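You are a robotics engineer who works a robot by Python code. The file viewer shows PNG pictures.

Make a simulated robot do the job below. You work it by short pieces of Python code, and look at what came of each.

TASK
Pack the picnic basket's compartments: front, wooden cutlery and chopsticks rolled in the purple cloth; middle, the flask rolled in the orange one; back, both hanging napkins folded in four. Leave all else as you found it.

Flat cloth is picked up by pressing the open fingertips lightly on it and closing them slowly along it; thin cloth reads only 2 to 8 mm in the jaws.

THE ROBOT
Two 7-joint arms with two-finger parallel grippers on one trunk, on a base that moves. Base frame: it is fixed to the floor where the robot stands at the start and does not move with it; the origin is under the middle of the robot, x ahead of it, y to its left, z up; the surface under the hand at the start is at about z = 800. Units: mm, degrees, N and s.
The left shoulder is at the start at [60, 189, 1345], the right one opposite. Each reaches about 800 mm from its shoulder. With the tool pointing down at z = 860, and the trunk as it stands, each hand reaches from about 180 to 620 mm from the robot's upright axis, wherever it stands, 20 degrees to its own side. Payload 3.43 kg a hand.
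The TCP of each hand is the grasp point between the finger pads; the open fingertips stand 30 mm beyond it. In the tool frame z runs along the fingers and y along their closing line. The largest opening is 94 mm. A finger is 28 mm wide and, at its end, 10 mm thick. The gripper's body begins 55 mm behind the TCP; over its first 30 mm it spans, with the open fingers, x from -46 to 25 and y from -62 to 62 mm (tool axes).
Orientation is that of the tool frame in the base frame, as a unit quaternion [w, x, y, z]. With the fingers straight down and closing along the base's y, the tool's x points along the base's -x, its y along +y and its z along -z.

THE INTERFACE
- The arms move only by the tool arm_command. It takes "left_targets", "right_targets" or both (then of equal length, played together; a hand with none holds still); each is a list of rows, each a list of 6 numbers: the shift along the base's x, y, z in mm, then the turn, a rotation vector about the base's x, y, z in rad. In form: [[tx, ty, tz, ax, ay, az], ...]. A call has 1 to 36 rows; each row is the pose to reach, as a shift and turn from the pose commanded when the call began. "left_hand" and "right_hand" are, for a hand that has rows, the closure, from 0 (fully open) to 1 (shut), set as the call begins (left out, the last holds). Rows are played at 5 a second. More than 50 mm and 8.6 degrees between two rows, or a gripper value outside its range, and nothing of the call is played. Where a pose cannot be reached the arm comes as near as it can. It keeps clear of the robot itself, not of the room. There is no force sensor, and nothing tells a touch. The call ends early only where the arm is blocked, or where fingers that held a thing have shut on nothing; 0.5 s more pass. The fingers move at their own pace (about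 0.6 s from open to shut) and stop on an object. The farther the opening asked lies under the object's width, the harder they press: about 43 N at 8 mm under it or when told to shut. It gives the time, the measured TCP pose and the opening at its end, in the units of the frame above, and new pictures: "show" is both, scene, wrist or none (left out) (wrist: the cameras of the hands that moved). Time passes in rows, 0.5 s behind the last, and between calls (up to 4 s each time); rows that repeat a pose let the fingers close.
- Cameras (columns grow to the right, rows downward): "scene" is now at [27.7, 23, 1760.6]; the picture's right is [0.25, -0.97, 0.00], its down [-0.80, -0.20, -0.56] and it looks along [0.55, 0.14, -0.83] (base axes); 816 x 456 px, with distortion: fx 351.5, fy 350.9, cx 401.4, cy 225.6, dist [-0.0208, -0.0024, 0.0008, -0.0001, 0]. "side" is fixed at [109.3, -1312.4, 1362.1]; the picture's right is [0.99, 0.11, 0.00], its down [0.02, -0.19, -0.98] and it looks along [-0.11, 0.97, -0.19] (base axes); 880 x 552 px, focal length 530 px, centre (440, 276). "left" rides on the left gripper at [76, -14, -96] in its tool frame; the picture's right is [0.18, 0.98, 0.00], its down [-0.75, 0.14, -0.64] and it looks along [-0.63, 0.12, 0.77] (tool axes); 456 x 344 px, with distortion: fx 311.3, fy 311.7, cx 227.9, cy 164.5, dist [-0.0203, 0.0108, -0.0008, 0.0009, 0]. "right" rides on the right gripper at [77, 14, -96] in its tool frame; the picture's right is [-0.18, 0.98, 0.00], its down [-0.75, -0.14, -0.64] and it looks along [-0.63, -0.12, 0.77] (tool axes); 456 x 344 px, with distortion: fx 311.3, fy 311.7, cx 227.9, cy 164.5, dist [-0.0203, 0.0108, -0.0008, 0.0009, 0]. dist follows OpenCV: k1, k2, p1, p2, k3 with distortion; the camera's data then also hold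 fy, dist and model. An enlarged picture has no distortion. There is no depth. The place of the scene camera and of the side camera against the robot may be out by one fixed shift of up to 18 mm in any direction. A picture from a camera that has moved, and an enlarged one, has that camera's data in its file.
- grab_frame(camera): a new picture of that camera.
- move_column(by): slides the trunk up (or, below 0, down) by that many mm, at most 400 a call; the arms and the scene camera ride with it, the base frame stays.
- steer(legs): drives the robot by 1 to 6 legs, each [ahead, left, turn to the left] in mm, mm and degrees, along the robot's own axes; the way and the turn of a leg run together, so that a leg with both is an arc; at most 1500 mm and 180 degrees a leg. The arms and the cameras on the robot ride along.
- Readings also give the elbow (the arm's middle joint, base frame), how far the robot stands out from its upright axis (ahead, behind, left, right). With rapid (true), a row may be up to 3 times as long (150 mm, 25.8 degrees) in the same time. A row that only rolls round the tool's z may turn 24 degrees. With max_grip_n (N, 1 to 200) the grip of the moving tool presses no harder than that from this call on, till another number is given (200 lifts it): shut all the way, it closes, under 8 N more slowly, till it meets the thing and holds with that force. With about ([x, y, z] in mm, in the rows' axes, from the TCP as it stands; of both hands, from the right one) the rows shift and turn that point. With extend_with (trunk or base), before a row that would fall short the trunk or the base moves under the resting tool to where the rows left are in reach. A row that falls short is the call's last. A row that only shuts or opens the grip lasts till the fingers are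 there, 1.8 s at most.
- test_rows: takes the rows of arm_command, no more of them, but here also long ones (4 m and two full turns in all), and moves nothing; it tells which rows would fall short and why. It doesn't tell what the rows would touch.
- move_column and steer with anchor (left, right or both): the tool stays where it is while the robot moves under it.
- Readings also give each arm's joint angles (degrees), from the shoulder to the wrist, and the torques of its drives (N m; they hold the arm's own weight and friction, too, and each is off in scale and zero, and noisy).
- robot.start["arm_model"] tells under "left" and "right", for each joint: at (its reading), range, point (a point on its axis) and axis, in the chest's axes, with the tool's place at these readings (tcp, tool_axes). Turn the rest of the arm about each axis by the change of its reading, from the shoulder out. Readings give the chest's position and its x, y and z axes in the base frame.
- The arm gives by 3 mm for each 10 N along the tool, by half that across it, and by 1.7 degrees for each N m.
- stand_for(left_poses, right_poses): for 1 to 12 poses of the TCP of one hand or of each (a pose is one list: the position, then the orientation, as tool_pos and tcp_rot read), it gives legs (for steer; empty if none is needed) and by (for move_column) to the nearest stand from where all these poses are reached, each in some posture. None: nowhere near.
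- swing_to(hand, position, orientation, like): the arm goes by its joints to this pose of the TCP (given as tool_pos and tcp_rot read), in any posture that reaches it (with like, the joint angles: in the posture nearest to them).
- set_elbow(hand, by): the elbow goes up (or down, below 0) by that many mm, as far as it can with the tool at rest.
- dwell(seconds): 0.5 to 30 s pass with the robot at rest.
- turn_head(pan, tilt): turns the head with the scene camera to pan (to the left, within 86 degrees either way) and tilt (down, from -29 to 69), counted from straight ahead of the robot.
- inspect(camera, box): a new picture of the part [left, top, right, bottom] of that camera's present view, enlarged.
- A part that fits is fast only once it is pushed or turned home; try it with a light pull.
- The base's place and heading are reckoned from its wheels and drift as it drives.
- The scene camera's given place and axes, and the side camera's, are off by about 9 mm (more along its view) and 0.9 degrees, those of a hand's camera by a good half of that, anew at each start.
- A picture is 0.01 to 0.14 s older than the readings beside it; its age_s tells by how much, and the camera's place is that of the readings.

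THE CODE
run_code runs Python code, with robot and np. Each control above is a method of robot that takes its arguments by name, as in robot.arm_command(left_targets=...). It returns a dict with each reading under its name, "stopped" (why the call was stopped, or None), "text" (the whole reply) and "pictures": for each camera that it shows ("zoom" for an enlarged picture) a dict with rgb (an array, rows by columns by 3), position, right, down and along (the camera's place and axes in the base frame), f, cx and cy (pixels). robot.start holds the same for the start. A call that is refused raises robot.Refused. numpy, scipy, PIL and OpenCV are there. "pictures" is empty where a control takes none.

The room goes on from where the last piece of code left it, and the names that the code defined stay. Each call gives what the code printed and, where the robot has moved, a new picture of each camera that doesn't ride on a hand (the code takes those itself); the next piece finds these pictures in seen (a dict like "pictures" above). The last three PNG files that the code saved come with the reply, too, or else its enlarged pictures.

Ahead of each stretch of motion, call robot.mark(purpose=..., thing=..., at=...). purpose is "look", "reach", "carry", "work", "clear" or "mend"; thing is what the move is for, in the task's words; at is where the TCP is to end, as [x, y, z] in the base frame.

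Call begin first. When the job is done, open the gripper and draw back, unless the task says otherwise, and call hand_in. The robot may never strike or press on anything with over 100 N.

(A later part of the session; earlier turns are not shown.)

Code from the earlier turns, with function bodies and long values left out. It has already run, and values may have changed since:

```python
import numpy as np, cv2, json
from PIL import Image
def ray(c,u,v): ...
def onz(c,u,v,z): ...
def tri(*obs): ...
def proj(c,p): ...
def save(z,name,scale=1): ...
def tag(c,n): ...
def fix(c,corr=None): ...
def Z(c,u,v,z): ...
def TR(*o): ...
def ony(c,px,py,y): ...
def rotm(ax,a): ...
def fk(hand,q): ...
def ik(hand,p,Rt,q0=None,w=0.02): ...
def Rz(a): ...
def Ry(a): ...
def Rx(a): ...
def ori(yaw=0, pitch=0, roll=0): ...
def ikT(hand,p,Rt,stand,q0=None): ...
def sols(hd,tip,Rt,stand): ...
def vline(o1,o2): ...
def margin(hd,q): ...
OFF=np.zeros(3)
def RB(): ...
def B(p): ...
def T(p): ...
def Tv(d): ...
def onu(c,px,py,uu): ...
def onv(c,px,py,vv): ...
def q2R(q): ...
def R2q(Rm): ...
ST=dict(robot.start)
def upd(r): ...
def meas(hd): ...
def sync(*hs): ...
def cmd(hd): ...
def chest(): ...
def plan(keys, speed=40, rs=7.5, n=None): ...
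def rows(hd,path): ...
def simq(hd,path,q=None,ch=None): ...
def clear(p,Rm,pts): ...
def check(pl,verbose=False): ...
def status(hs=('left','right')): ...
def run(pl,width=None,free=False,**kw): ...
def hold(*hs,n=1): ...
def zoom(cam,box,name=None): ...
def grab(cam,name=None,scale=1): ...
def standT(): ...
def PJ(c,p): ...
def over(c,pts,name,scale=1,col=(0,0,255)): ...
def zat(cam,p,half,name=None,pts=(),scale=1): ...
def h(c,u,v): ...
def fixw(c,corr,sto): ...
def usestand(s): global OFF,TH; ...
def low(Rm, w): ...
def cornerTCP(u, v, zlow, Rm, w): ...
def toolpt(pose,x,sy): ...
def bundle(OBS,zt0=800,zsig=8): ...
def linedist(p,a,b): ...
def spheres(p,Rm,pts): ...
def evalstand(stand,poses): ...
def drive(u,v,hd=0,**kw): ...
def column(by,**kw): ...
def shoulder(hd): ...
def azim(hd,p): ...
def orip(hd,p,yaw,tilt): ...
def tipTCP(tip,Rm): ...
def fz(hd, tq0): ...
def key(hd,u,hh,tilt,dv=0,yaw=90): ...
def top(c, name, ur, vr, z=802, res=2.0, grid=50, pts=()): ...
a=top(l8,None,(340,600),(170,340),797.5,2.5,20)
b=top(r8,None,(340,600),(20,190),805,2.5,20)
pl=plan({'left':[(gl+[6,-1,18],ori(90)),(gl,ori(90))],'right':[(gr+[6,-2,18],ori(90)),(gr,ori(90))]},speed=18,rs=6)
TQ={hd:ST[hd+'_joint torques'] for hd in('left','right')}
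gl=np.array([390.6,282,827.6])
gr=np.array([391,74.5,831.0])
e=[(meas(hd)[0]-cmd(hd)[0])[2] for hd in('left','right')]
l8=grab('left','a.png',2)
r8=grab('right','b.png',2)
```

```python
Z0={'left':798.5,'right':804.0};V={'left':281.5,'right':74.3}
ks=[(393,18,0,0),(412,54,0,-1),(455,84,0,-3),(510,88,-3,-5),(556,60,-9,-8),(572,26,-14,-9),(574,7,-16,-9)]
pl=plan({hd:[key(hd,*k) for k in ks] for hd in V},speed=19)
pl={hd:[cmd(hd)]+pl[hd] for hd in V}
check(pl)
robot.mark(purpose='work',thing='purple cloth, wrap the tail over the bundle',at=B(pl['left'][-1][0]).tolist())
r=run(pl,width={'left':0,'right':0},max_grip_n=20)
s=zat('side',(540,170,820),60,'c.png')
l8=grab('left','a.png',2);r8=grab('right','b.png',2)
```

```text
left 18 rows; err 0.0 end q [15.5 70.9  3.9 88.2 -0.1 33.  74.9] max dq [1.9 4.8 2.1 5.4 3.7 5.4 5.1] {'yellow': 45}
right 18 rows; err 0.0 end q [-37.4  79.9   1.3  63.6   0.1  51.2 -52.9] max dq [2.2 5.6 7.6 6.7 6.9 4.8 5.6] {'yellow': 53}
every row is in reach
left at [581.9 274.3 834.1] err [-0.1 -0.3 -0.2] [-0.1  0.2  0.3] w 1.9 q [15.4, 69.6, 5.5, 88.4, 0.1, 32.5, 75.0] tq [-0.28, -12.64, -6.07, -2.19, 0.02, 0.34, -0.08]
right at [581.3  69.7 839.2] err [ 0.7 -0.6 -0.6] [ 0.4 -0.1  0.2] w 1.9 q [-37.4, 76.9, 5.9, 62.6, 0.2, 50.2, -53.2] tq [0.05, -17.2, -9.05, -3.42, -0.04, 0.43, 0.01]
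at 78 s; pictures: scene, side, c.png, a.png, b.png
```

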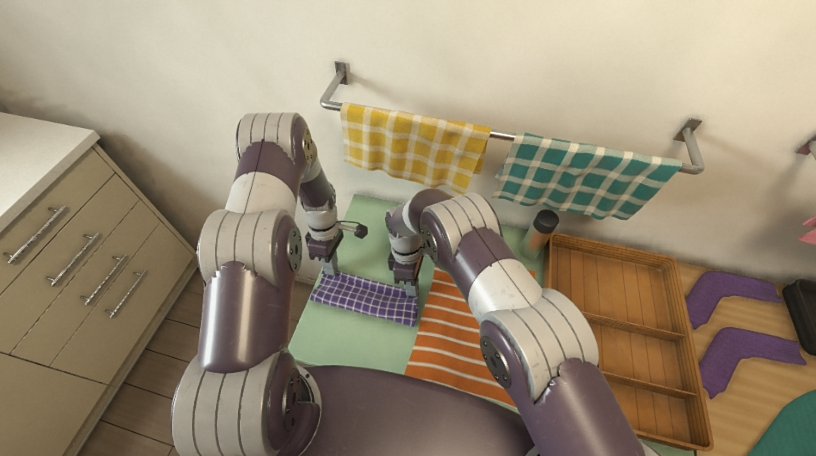

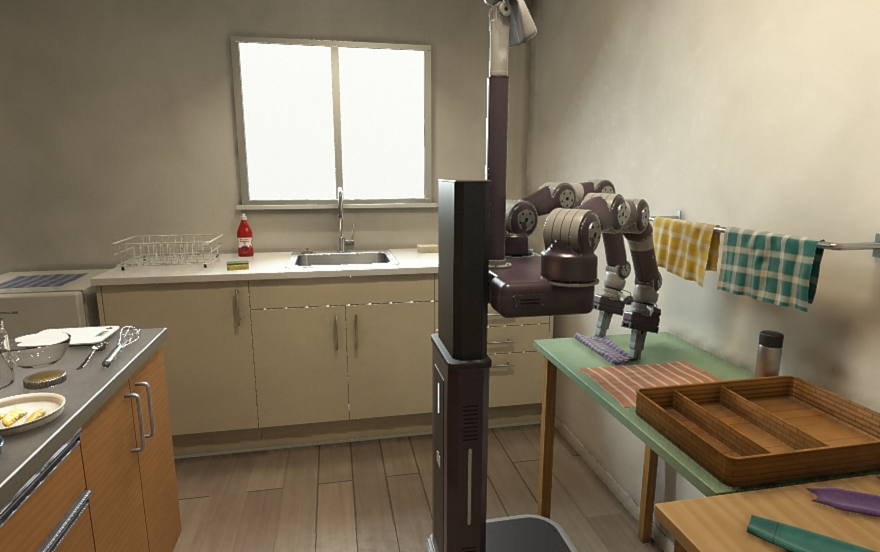

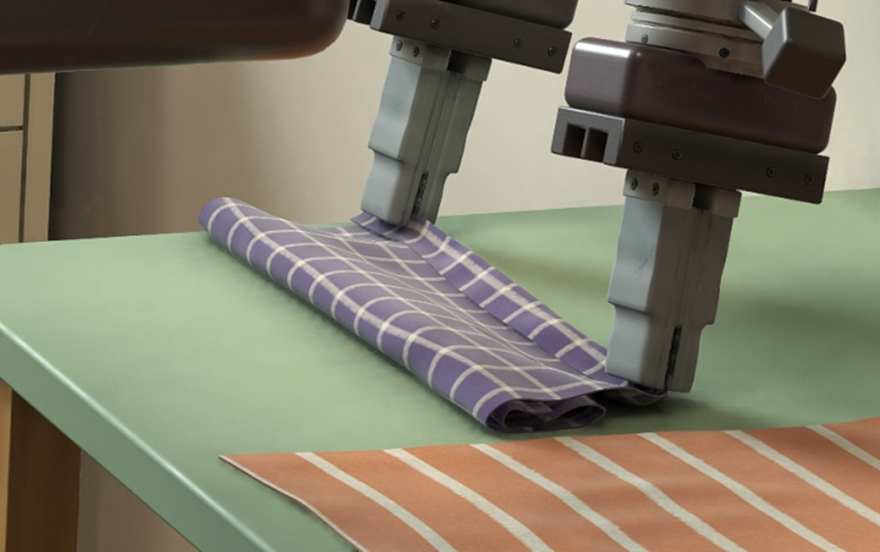

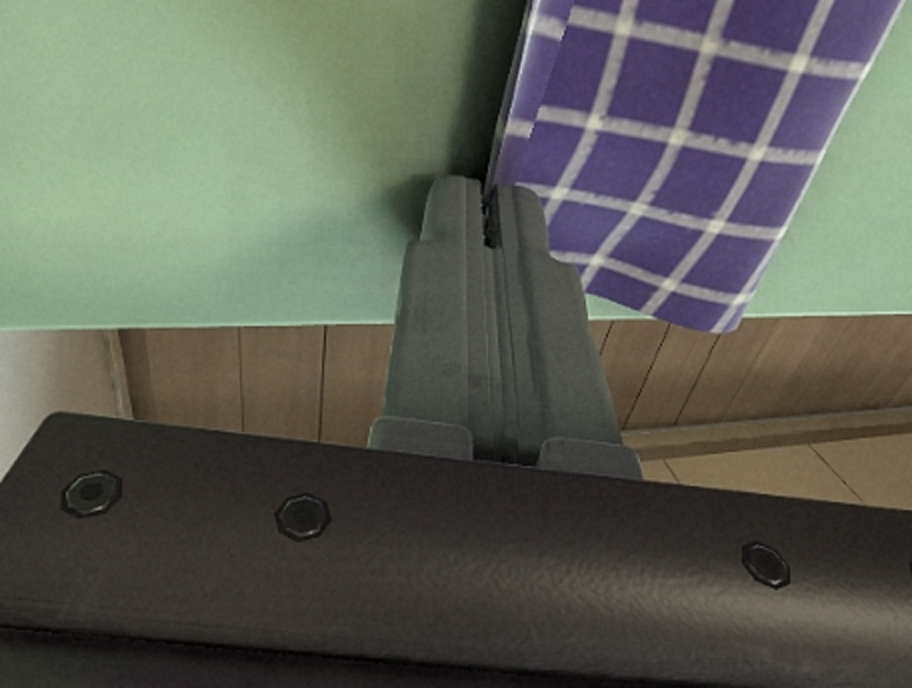

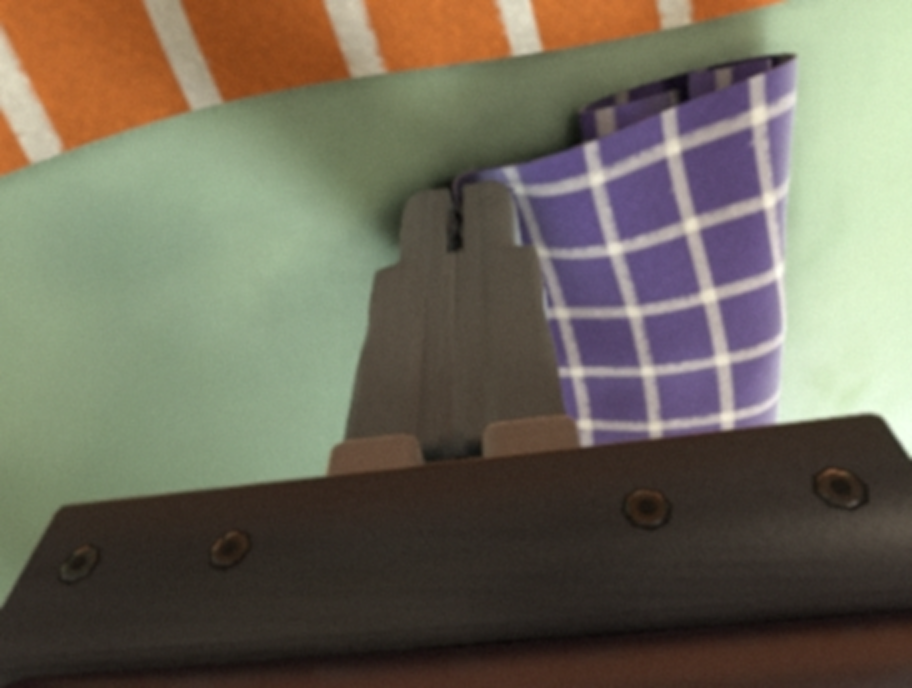

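```python
Z0={'left':797.4,'right':804.4}
ks=[(578,5.5,-8,-9),(590,3,0,-9),(606,3.5,0,-9),(614,30,0,-9)]
pl=plan({hd:[key(hd,*k) for k in ks] for hd in V},speed=11,rs=6)
pl={hd:[cmd(hd)]+pl[hd] for hd in V}
check(pl)
robot.mark(purpose='clear',thing='purple cloth',at=B(pl['left'][-1][0]).tolist())
r=run(pl,width={'left':13,'right':13},free=True)
s=zat('side',(540,170,820),60,'c.png')
l8=grab('left');r8=grab('right','a.png',2)
top(zat('scene',(540,170,800),100),'b.png',(440,640),(20,340),810,2.5,20);
```

```text
left 9 rows; err 0.0 end q [14.  61.2  8.6 96.9 -0.1 13.2 76.5] max dq [0.4 2.8 2.3 4.4 0.2 9.8 0.5] {'yellow': 45}
right 9 rows; err 0.0 end q [-34.6  65.1  11.4  74.5  -0.   28.9 -55.7] max dq [ 0.8  4.7  3.3  6.   0.2 10.5  0.9] {'yellow': 53}
every row is in reach
left at [614.4 271.9 857.1] err [ 0.4 -0.6 -0.3] [-0.4  0.3  0.3] w 12.9 q [13.9, 60.7, 9.2, 96.6, 0.7, 13.6, 75.9] tq [-0.32, -11.87, -6.24, -2.25, 0.06, 0.07, -0.09]
right at [614.3  64.8 863.4] err [ 0.3 -0.5 -1. ] [ 0.2 -0.1  0.3] w 12.9 q [-34.5, 64.6, 12.0, 74.6, 0.2, 28.4, -56.2] tq [-0.43, -17.01, -9.38, -3.03, -0.04, 0.12, 0.06]
at 81 s; pictures: scene, side, c.png, a.png, b.png
```

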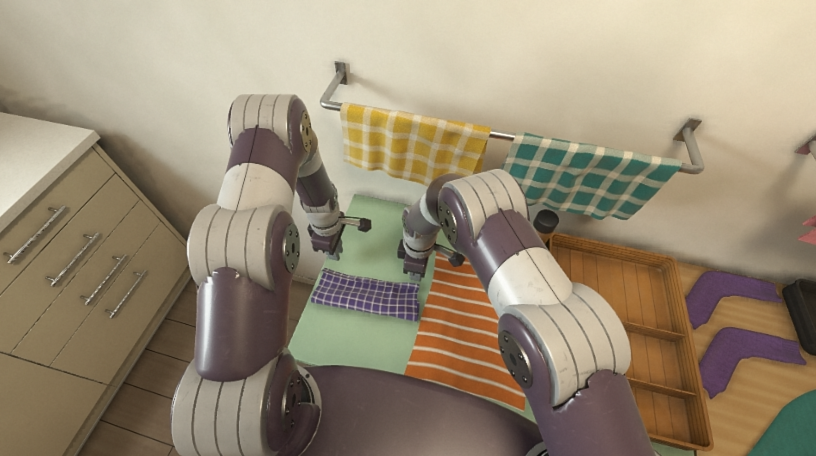

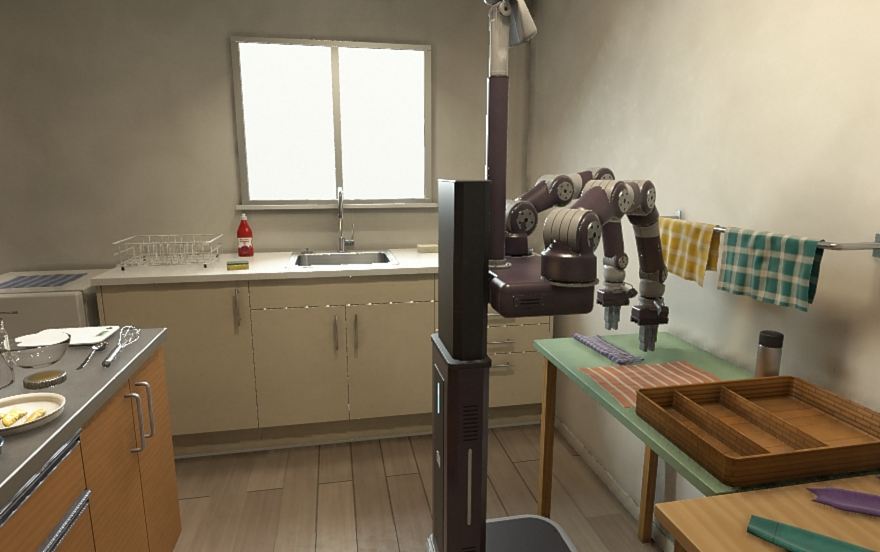

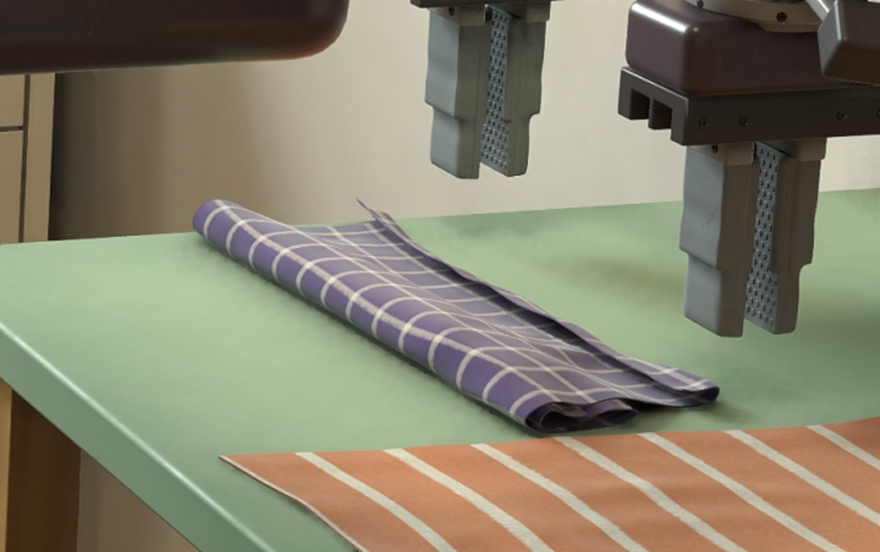

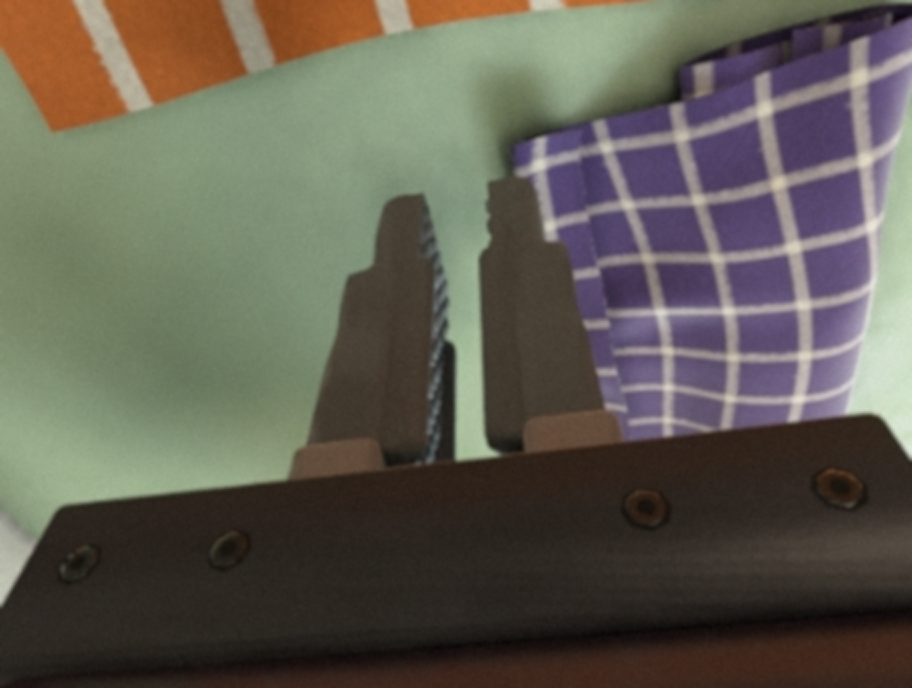

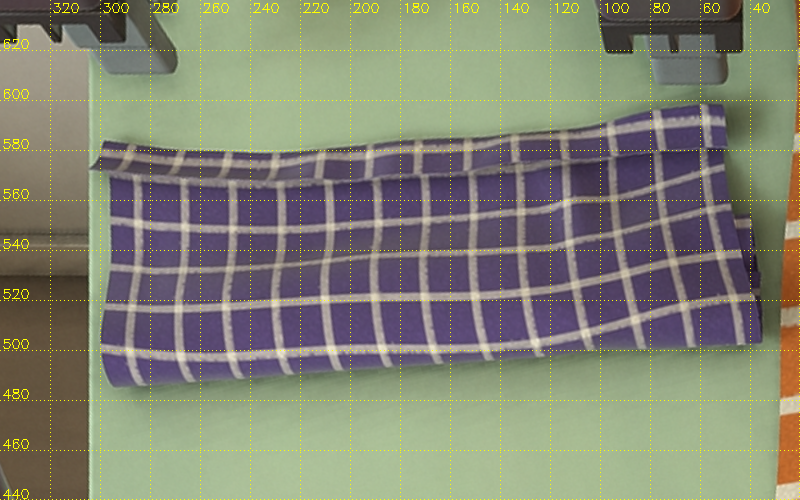

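```python
Rg=ori(93.5)
gr=np.array([524,170,835.0])
pl=plan({'left':[((590,330,885),ori(90)),((560,345,900),ori(90)),((555,345,900),ori(90))],'right':[((565,125,878),Rg),(gr+[1,-3,30],Rg),(gr,Rg)]},speed=24)
check(pl)
robot.mark(purpose='reach',thing='purple roll',at=B(gr).tolist())
r=run(pl,width={'right':68})
s=zat('side',(540,170,820),60,'c.png')
r8=grab('right','a.png',2)
s2=zat('scene',(540,170,800),100,'b.png')
```

```text
left 9 rows; err 0.0 end q [ 27.3  50.9  10.9 107.2   0.   11.   63. ] max dq [2.8 2.  0.6 2.5 0.3 1.1 2.6] {}
right 9 rows; err 0.0 end q [-51.5  70.7  11.1  69.3  -0.1  28.9 -42.3] max dq [3.  3.  0.2 2.3 0.1 0.5 3. ] {}
every row is in reach
left at [554.3 345.4 900.4] err [-0.7  0.4  0.4] [ 0.2 -0.1 -0.3] w 12.9 q [27.2, 50.0, 11.7, 107.3, -1.0, 10.7, 63.8] tq [-0.39, -11.36, -5.81, -1.87, 0.04, 0.0, -0.06]
right at [525.  170.1 835.9] err [1.  0.1 0.9] [-0.3 -0.  -0.3] w 67.6 q [-51.4, 70.1, 11.8, 69.0, -0.3, 29.1, -41.8] tq [0.39, -17.54, -9.09, -3.02, 0.0, -0.02, -0.03]
at 84 s; pictures: scene, side, c.png, a.png, b.png
```

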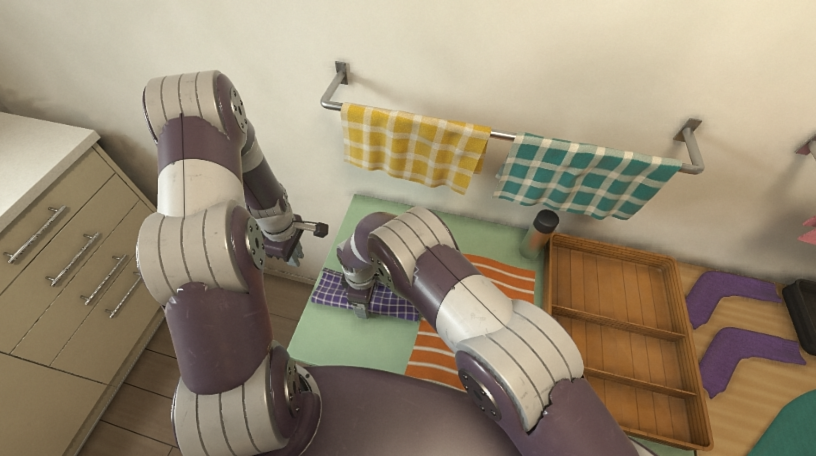

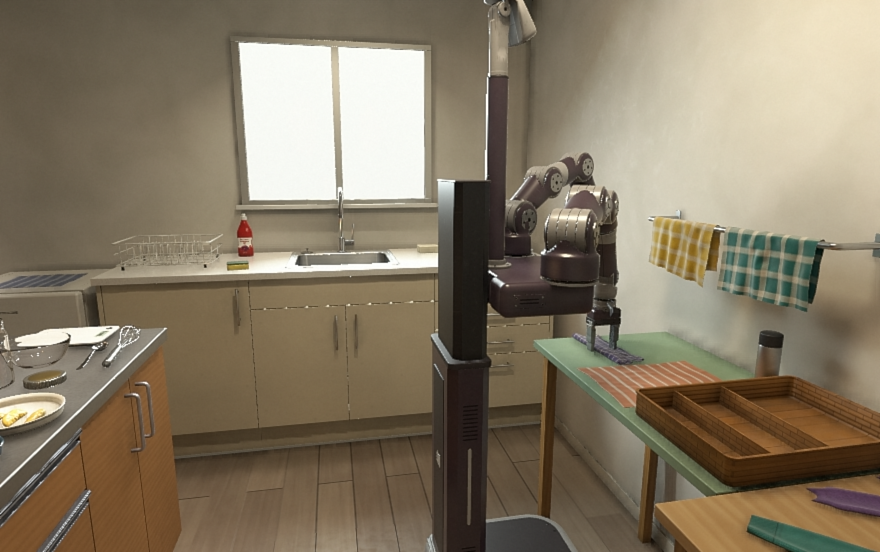

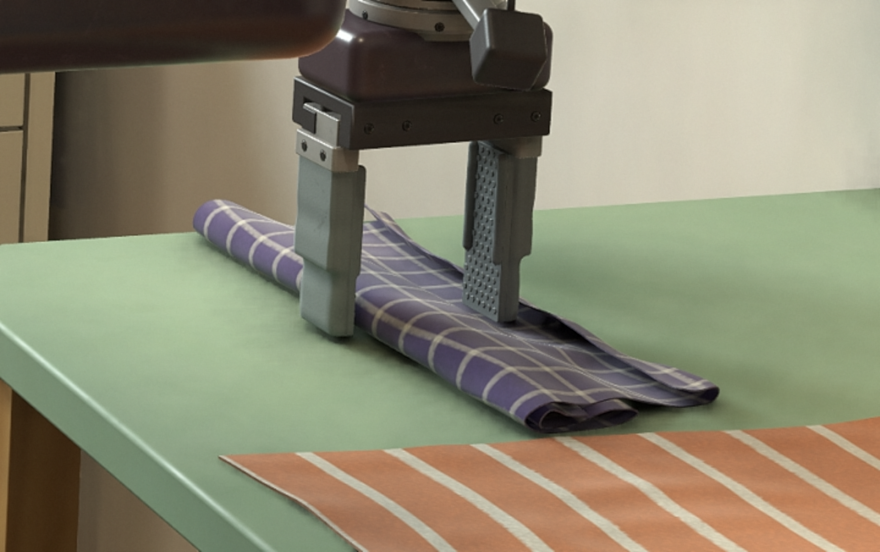

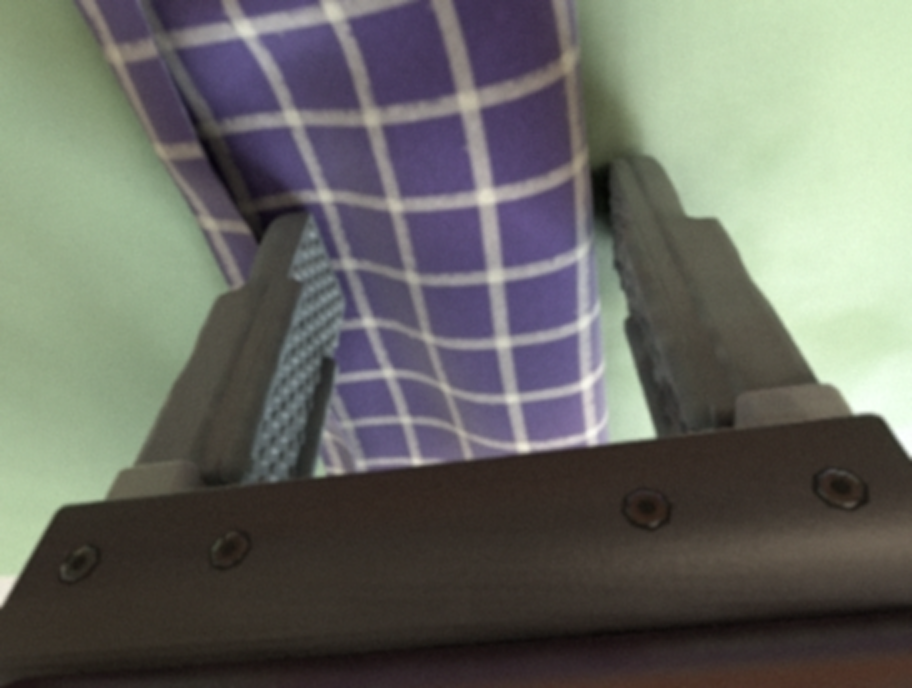

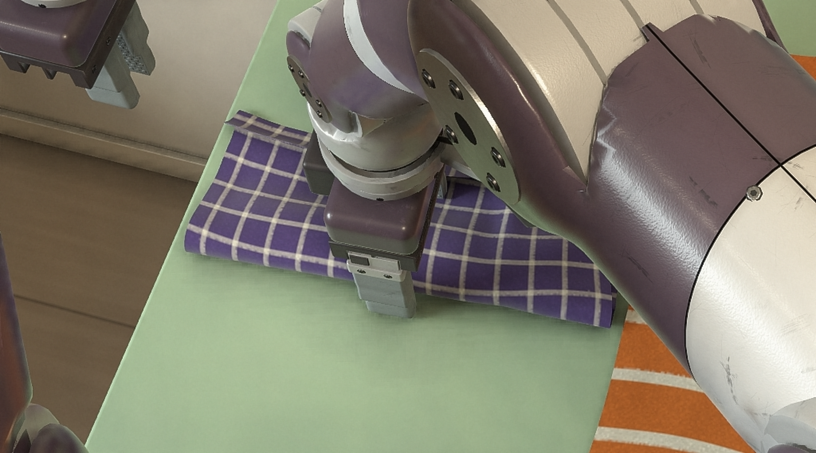

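```python
p,Rm=cmd('right')
r=run({'right':[(p+[0,0,0.3],Rm)]*6},width={'right':0},max_grip_n=12)
s=zat('side',(540,170,820),60,'c.png')
r8=grab('right','a.png',2)
s2=zat('scene',(540,170,800),100,'b.png')
```

```text
right at [525.5 169.7 836.7] err [ 1.5 -0.3  1.4] [-0.   0.3 -0.2] w 15.2 q [-51.2, 70.0, 11.9, 69.0, 0.3, 29.3, -42.6] tq [-0.45, -16.86, -8.88, -3.16, -0.01, -0.01, 0.05]
at 88 s; pictures: scene, side, c.png, a.png, b.png
```

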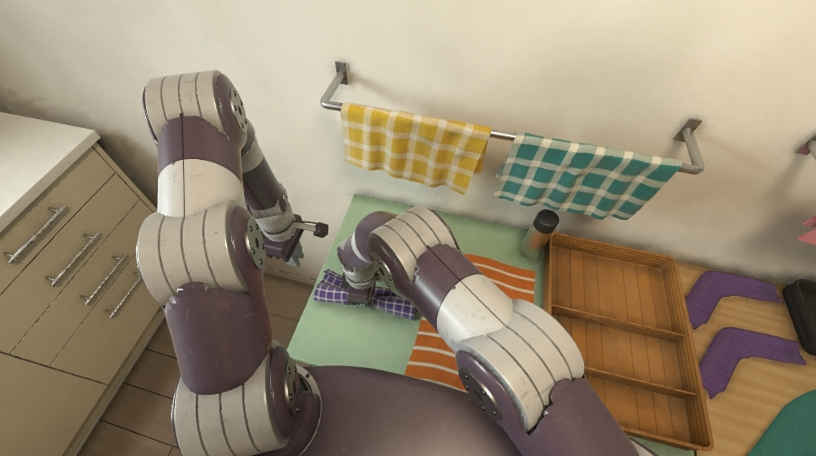

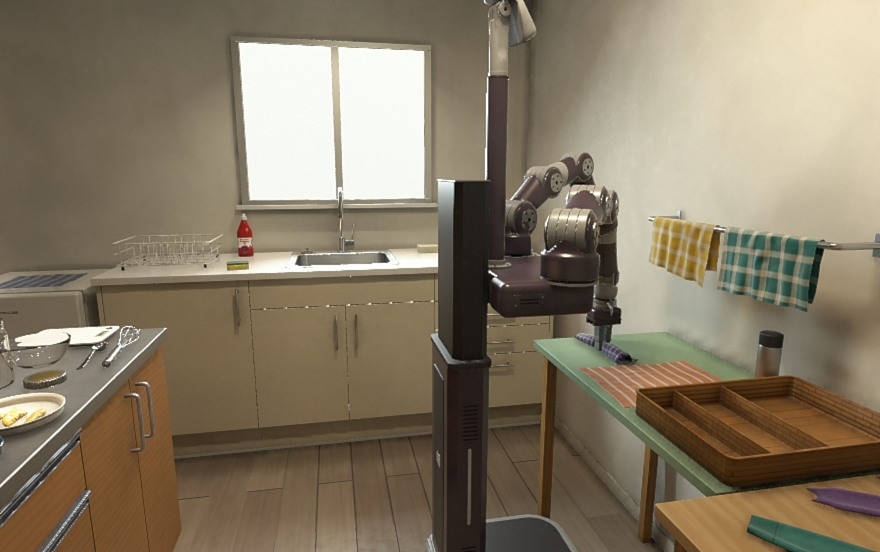

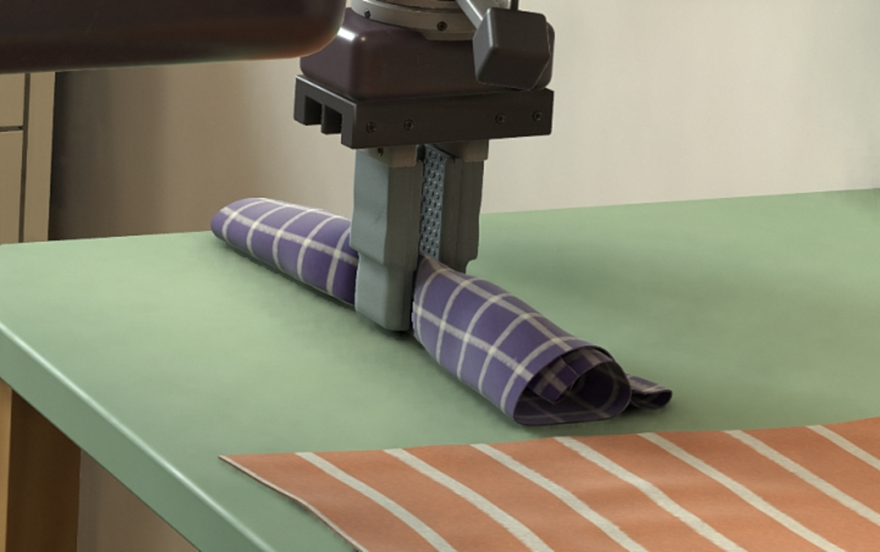

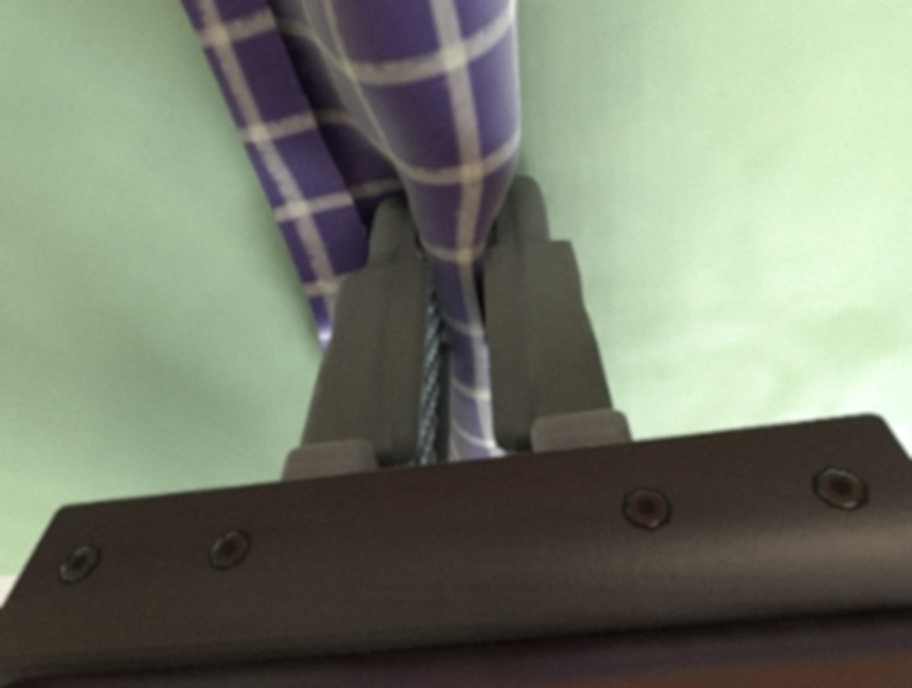

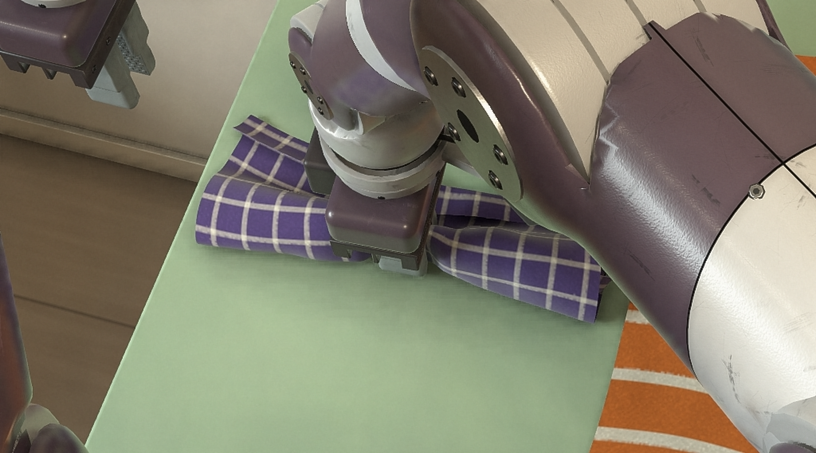

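```python
p,Rm=cmd('right')
pl=plan({'right':[(p+[0,0,25],Rm),((505,130,905),ori(92))]},speed=20)
check(pl)
robot.mark(purpose='carry',thing='purple roll',at=B((430,-402,850)).tolist())
r=run(pl,free=True)
s=zat('side',(510,130,870),60,'c.png')
r8=grab('right','a.png',2)
sb=zat('scene',(560,-400,850),130,'b.png')
```

```text
right 6 rows; err 0.0 end q [-50.   52.4  16.3  86.8   0.   24.5 -42.3] max dq [0.5 4.3 1.4 4.7 0.3 2.1 0.3] {}
every row is in reach
right at [506.2 130.4 906.4] err [1.2 0.4 1.4] [0.2 0.1 0.1] w 15.2 q [-49.9, 51.7, 16.8, 86.7, 0.4, 24.5, -42.9] tq [-0.19, -14.93, -9.18, -3.36, -0.11, 0.12, 0.08]
at 91 s; pictures: scene, side, c.png, a.png, b.png
```

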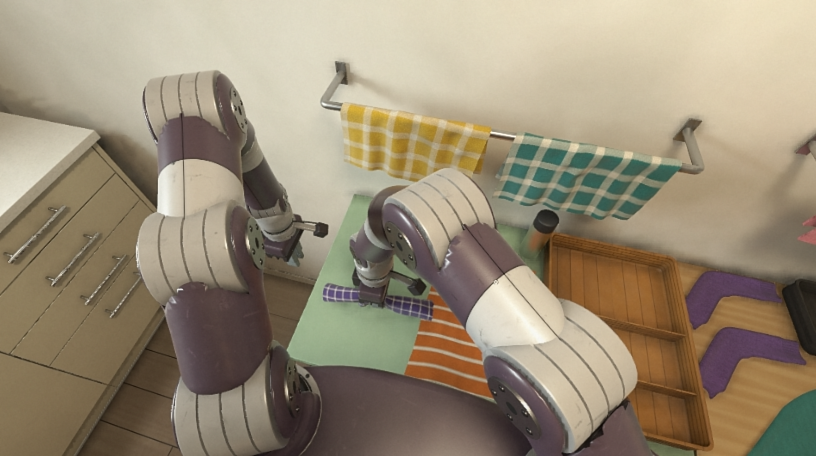

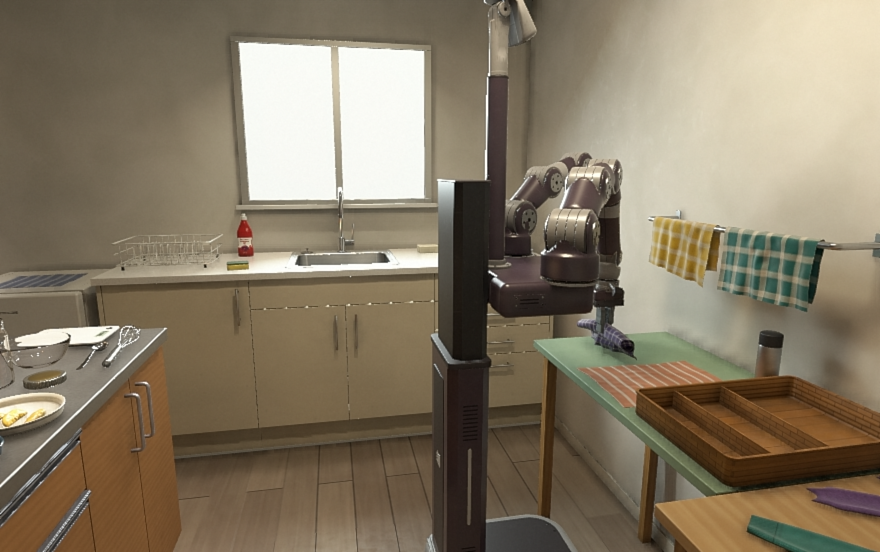

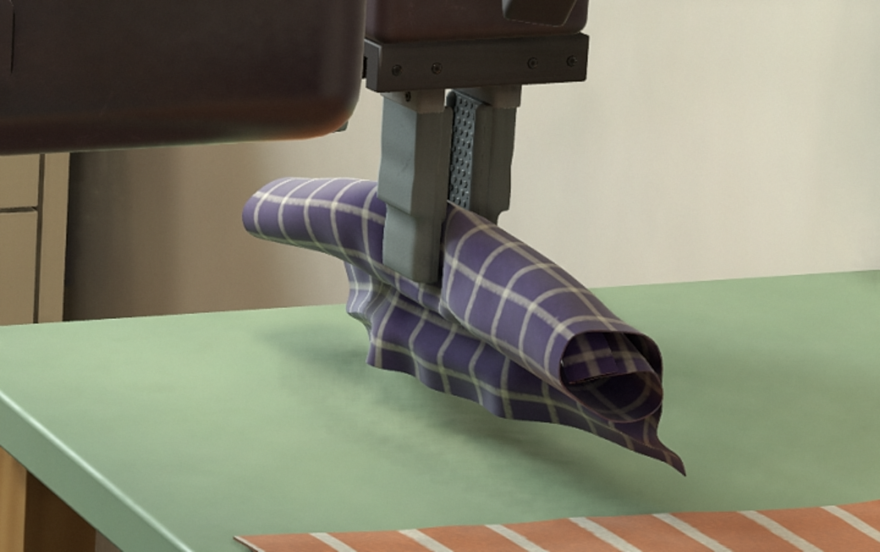

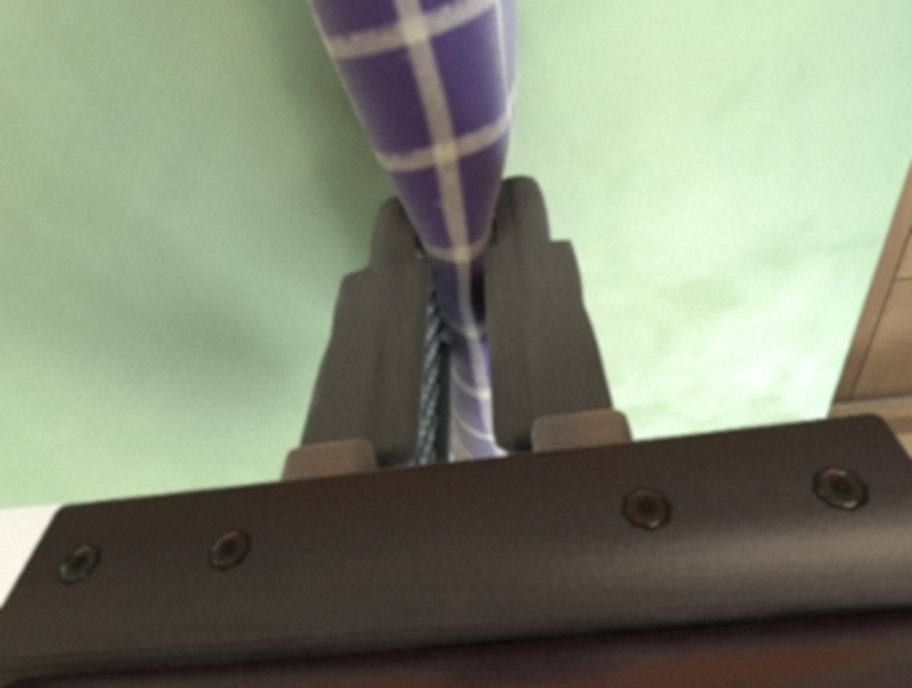

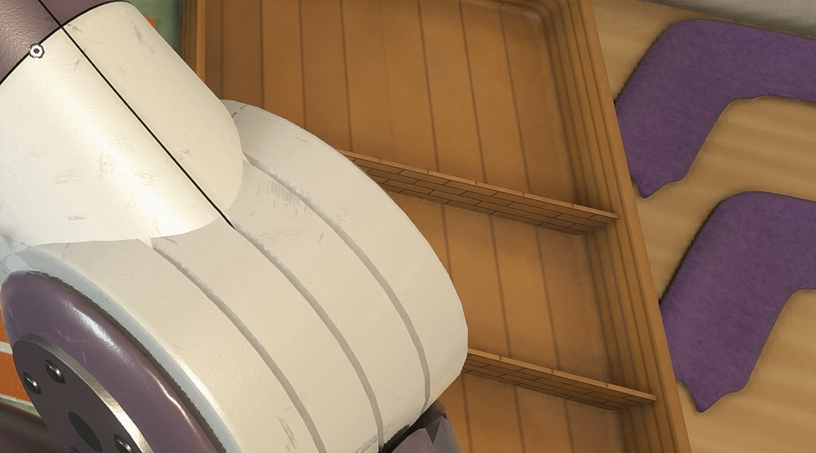

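```python
s2=zat('scene',(506,130,890),90);p,Rm=meas('right');print(p)
top(s2,'a.png',(450,560),(-20,290),890,2.5,20)
Rg=ori(90)
pl=plan({'right':[((515,20,940),ori(91)),((510,-170,952),Rg),((455,-335,952),Rg),((372,-401,942),Rg)]},speed=42)
check(pl,True)
```

```text
[506.2 130.4 906.4]
right 15 rows; err 0.0 end q [  54.    19.8   40.9  118.1    3.3    1.2 -147.7] max dq [9.4 5.6 4.4 6.7 0.9 3.3 9.6] {}
    [508.8 108.4 915.2] [-47.6  48.6  17.9  90.4   0.5  23.  -45.1] 0.0
    [512.9  67.9 929.6] [-43.1  43.   19.9  97.    0.3  20.  -49. ] 0.0
    [515.   26.8 939.1] [-38.2  38.4  21.7 102.9   0.1  16.9 -53.3] 0.0
    [514.8 -15.2 943.7] [-32.7  34.8  23.6 108.    0.1  13.6 -58.5] 0.0
    [514.1 -58.  947.4] [-26.3  31.8  25.2 112.3   0.2  10.6 -64.8] 0.0
    [ 512.9 -101.1  950.1] [-19.   29.4  26.6 115.7   0.3   8.2 -72. ] 0.0
    [ 511.2 -143.7  951.7] [-11.1  27.8  27.6 118.1   0.5   6.5 -79.8] 0.0
    [ 508.7 -185.7  952. ] [ -2.8  27.   28.3 119.3   0.6   5.4 -88.1] 0.0
    [ 500.3 -228.9  952. ] [  6.1  26.1  29.2 120.3   0.9   4.4 -97.3] 0.0
    [ 486.4 -271.7  952. ] [  15.5   25.3   30.1  121.     1.1    3.6 -106.9] 0.0
    [ 468.7 -311.   952. ] [  24.7   24.7   30.8  121.2    1.3    3.3 -116.3] 0.0
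    [ 448.5 -344.2  951.8] [  33.    24.3   31.5  121.1    1.4    3.1 -124.7] 0.0
    [ 418.3 -372.5  948.5] [  42.    23.3   33.9  120.8    2.1    2.  -134.3] 0.0
    [ 388.1 -392.2  944.2] [  49.9   21.1   38.3  119.3    3.     1.4 -143.2] 0.0
    [ 372. -401.  942.] [  54.    19.8   40.9  118.1    3.3    1.2 -147.7] 0.0
every row is in reach
at 91 s; pictures: scene, side, a.png
```

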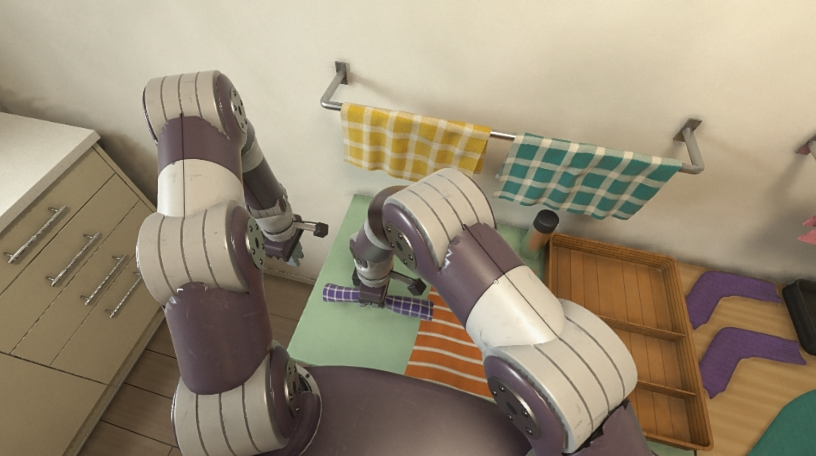

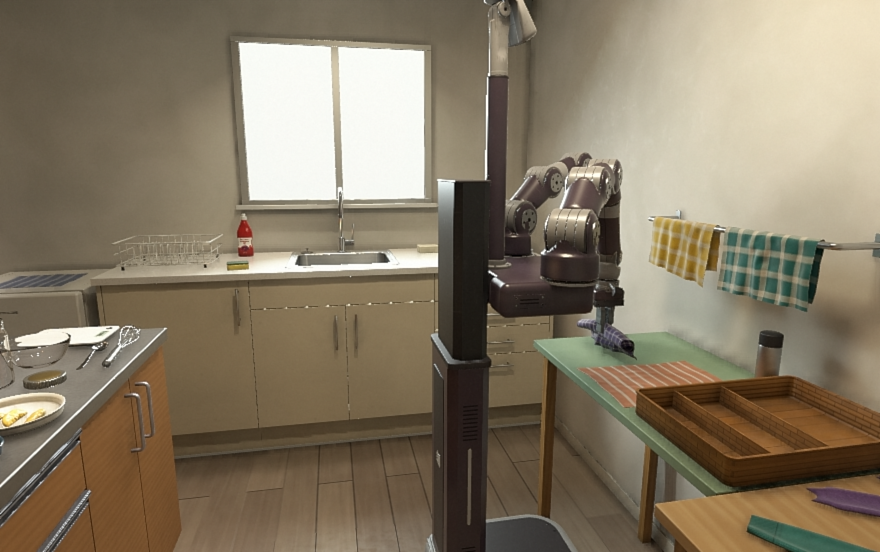

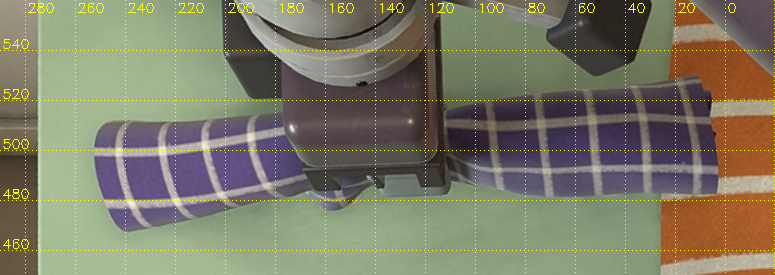

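```python
Rg=ori(89)
pl=plan({'right':[((515,20,940),ori(91)),((510,-170,952),Rg),((455,-335,952),Rg),((368,-401,938),Rg)]},speed=42)
r=run(pl,free=True)
s=zat('side',(420,-400,870),100,'c.png')
r8=grab('right','a.png',2)
sb=zat('scene',(500,-400,850),140,'b.png',[(382,-257,859),(382,-551,859),(476,-259,851),(476,-551,851),(600,-551,851),(600,-260,851)])
```

```text
right at [ 367.7 -401.9  937.3] err [-0.3 -0.9 -0.7] [ 0.   0.  -0.3] w 15.2 q [54.9, 20.0, 43.2, 116.8, -27.0, -0.1, -117.0] tq [-0.41, -9.82, -6.33, -0.97, 0.03, 0.09, 0.09]
at 95 s; pictures: scene, side, c.png, a.png, b.png
```

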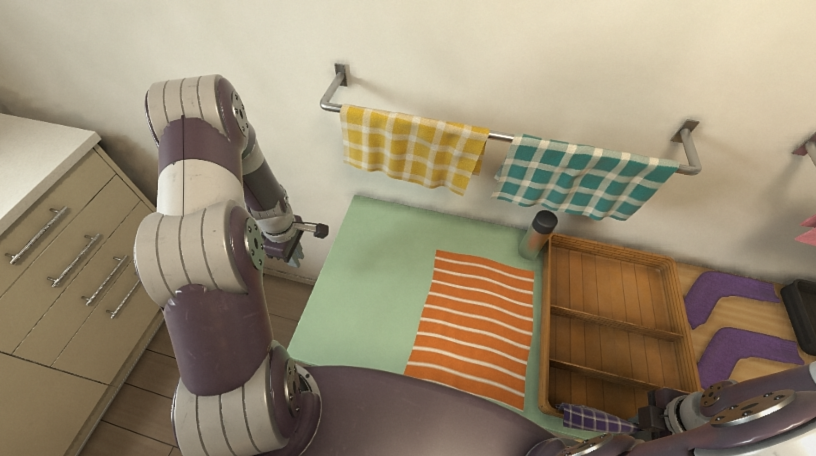

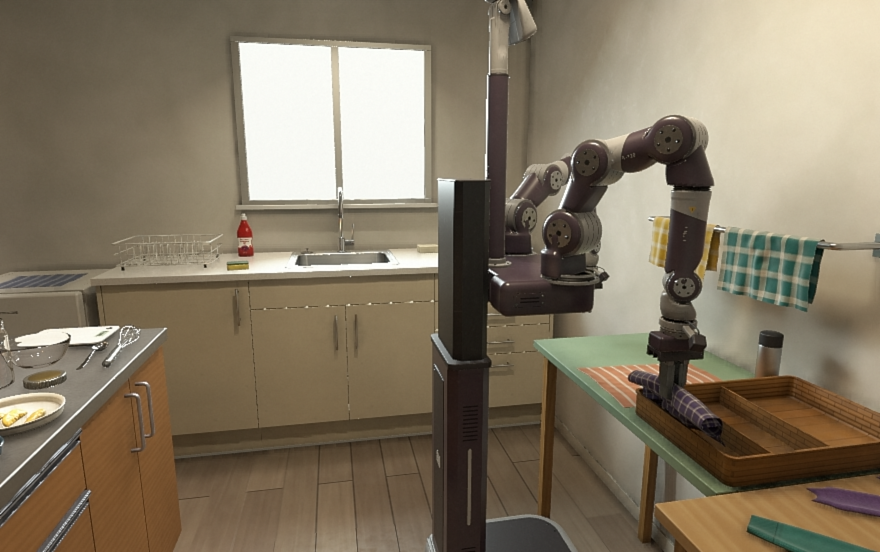

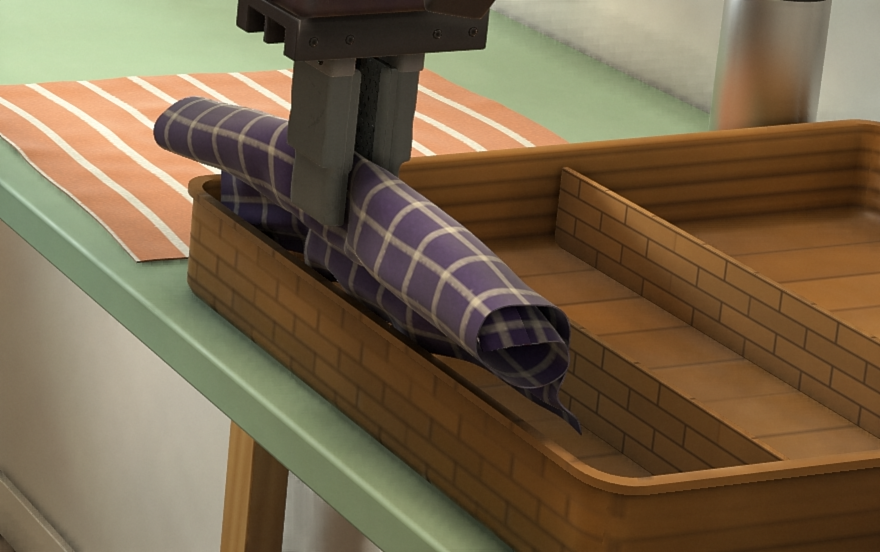

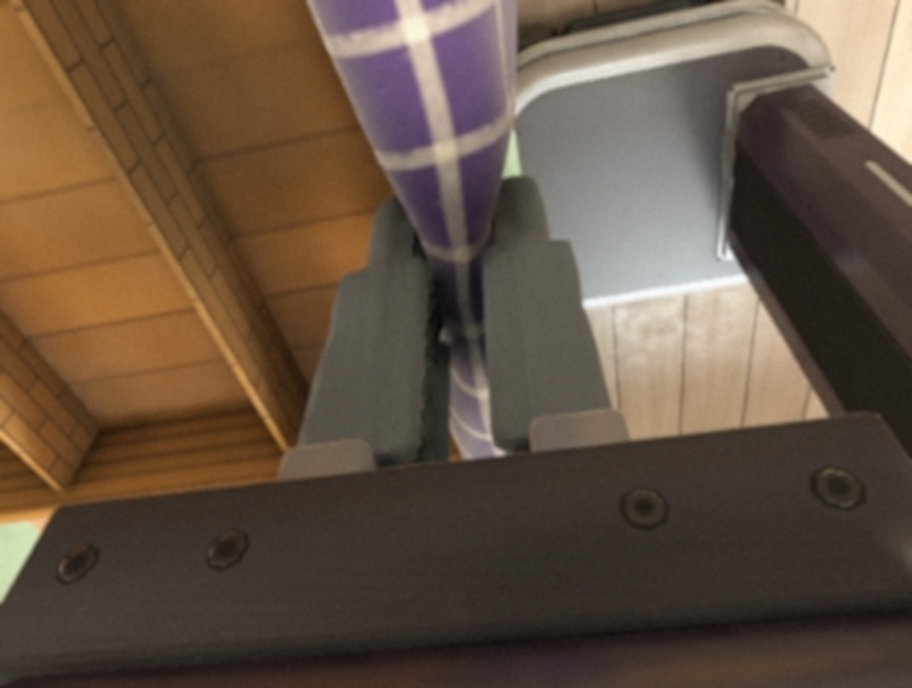

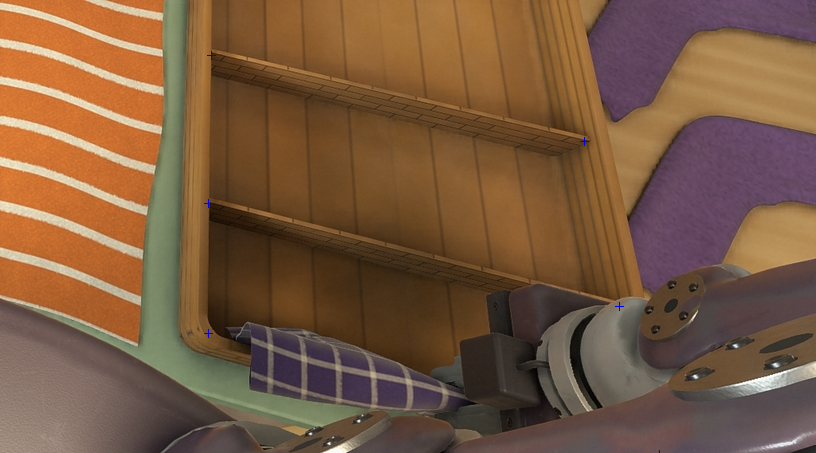

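```python
print(TR(h(r8,99,430),(s,556,236)),TR(h(r8,62,491),(s,566,168)),TR((s,556,236),(sb,213,74)))
Rg=ori(89)
pl=plan({'right':[((400,-402,915),Rg),((409,-402,886),Rg),((424,-402,864),Rg),((444,-402,849),Rg)]},speed=14)
check(pl)
robot.mark(purpose='carry',thing='purple roll',at=B(pl['right'][-1][0]).tolist())
r=run(pl)
s=zat('side',(420,-400,850),100,'c.png')
r8=grab('right','a.png',2)
sb=zat('scene',(440,-400,830),110,'b.png')
```

```text
(array([ 597.8, -268.4,  814.9]), [1.8, 1.8]) (array([ 598.1, -269.1,  854.9]), [1.5, 1.5]) (array([ 596.5, -271.5,  817.1]), [3.1, 3.1])
right 10 rows; err 0.0 end q [  42.5   39.5   45.8   94.7  -20.9    0.1 -110.9] max dq [2.3 3.1 4.1 4.7 1.1 0.1 1.1] {'basket': 35}
every row is in reach
right at [ 443.8 -401.8  848.9] err [-0.2  0.2 -0.1] [-0.  -0.2 -0.3] w 15.2 q [42.9, 39.6, 45.3, 95.3, -22.2, -0.4, -109.6] tq [0.24, -11.67, -6.96, -0.6, -0.05, -0.11, 0.03]
at 98 s; pictures: scene, side, c.png, a.png, b.png
```

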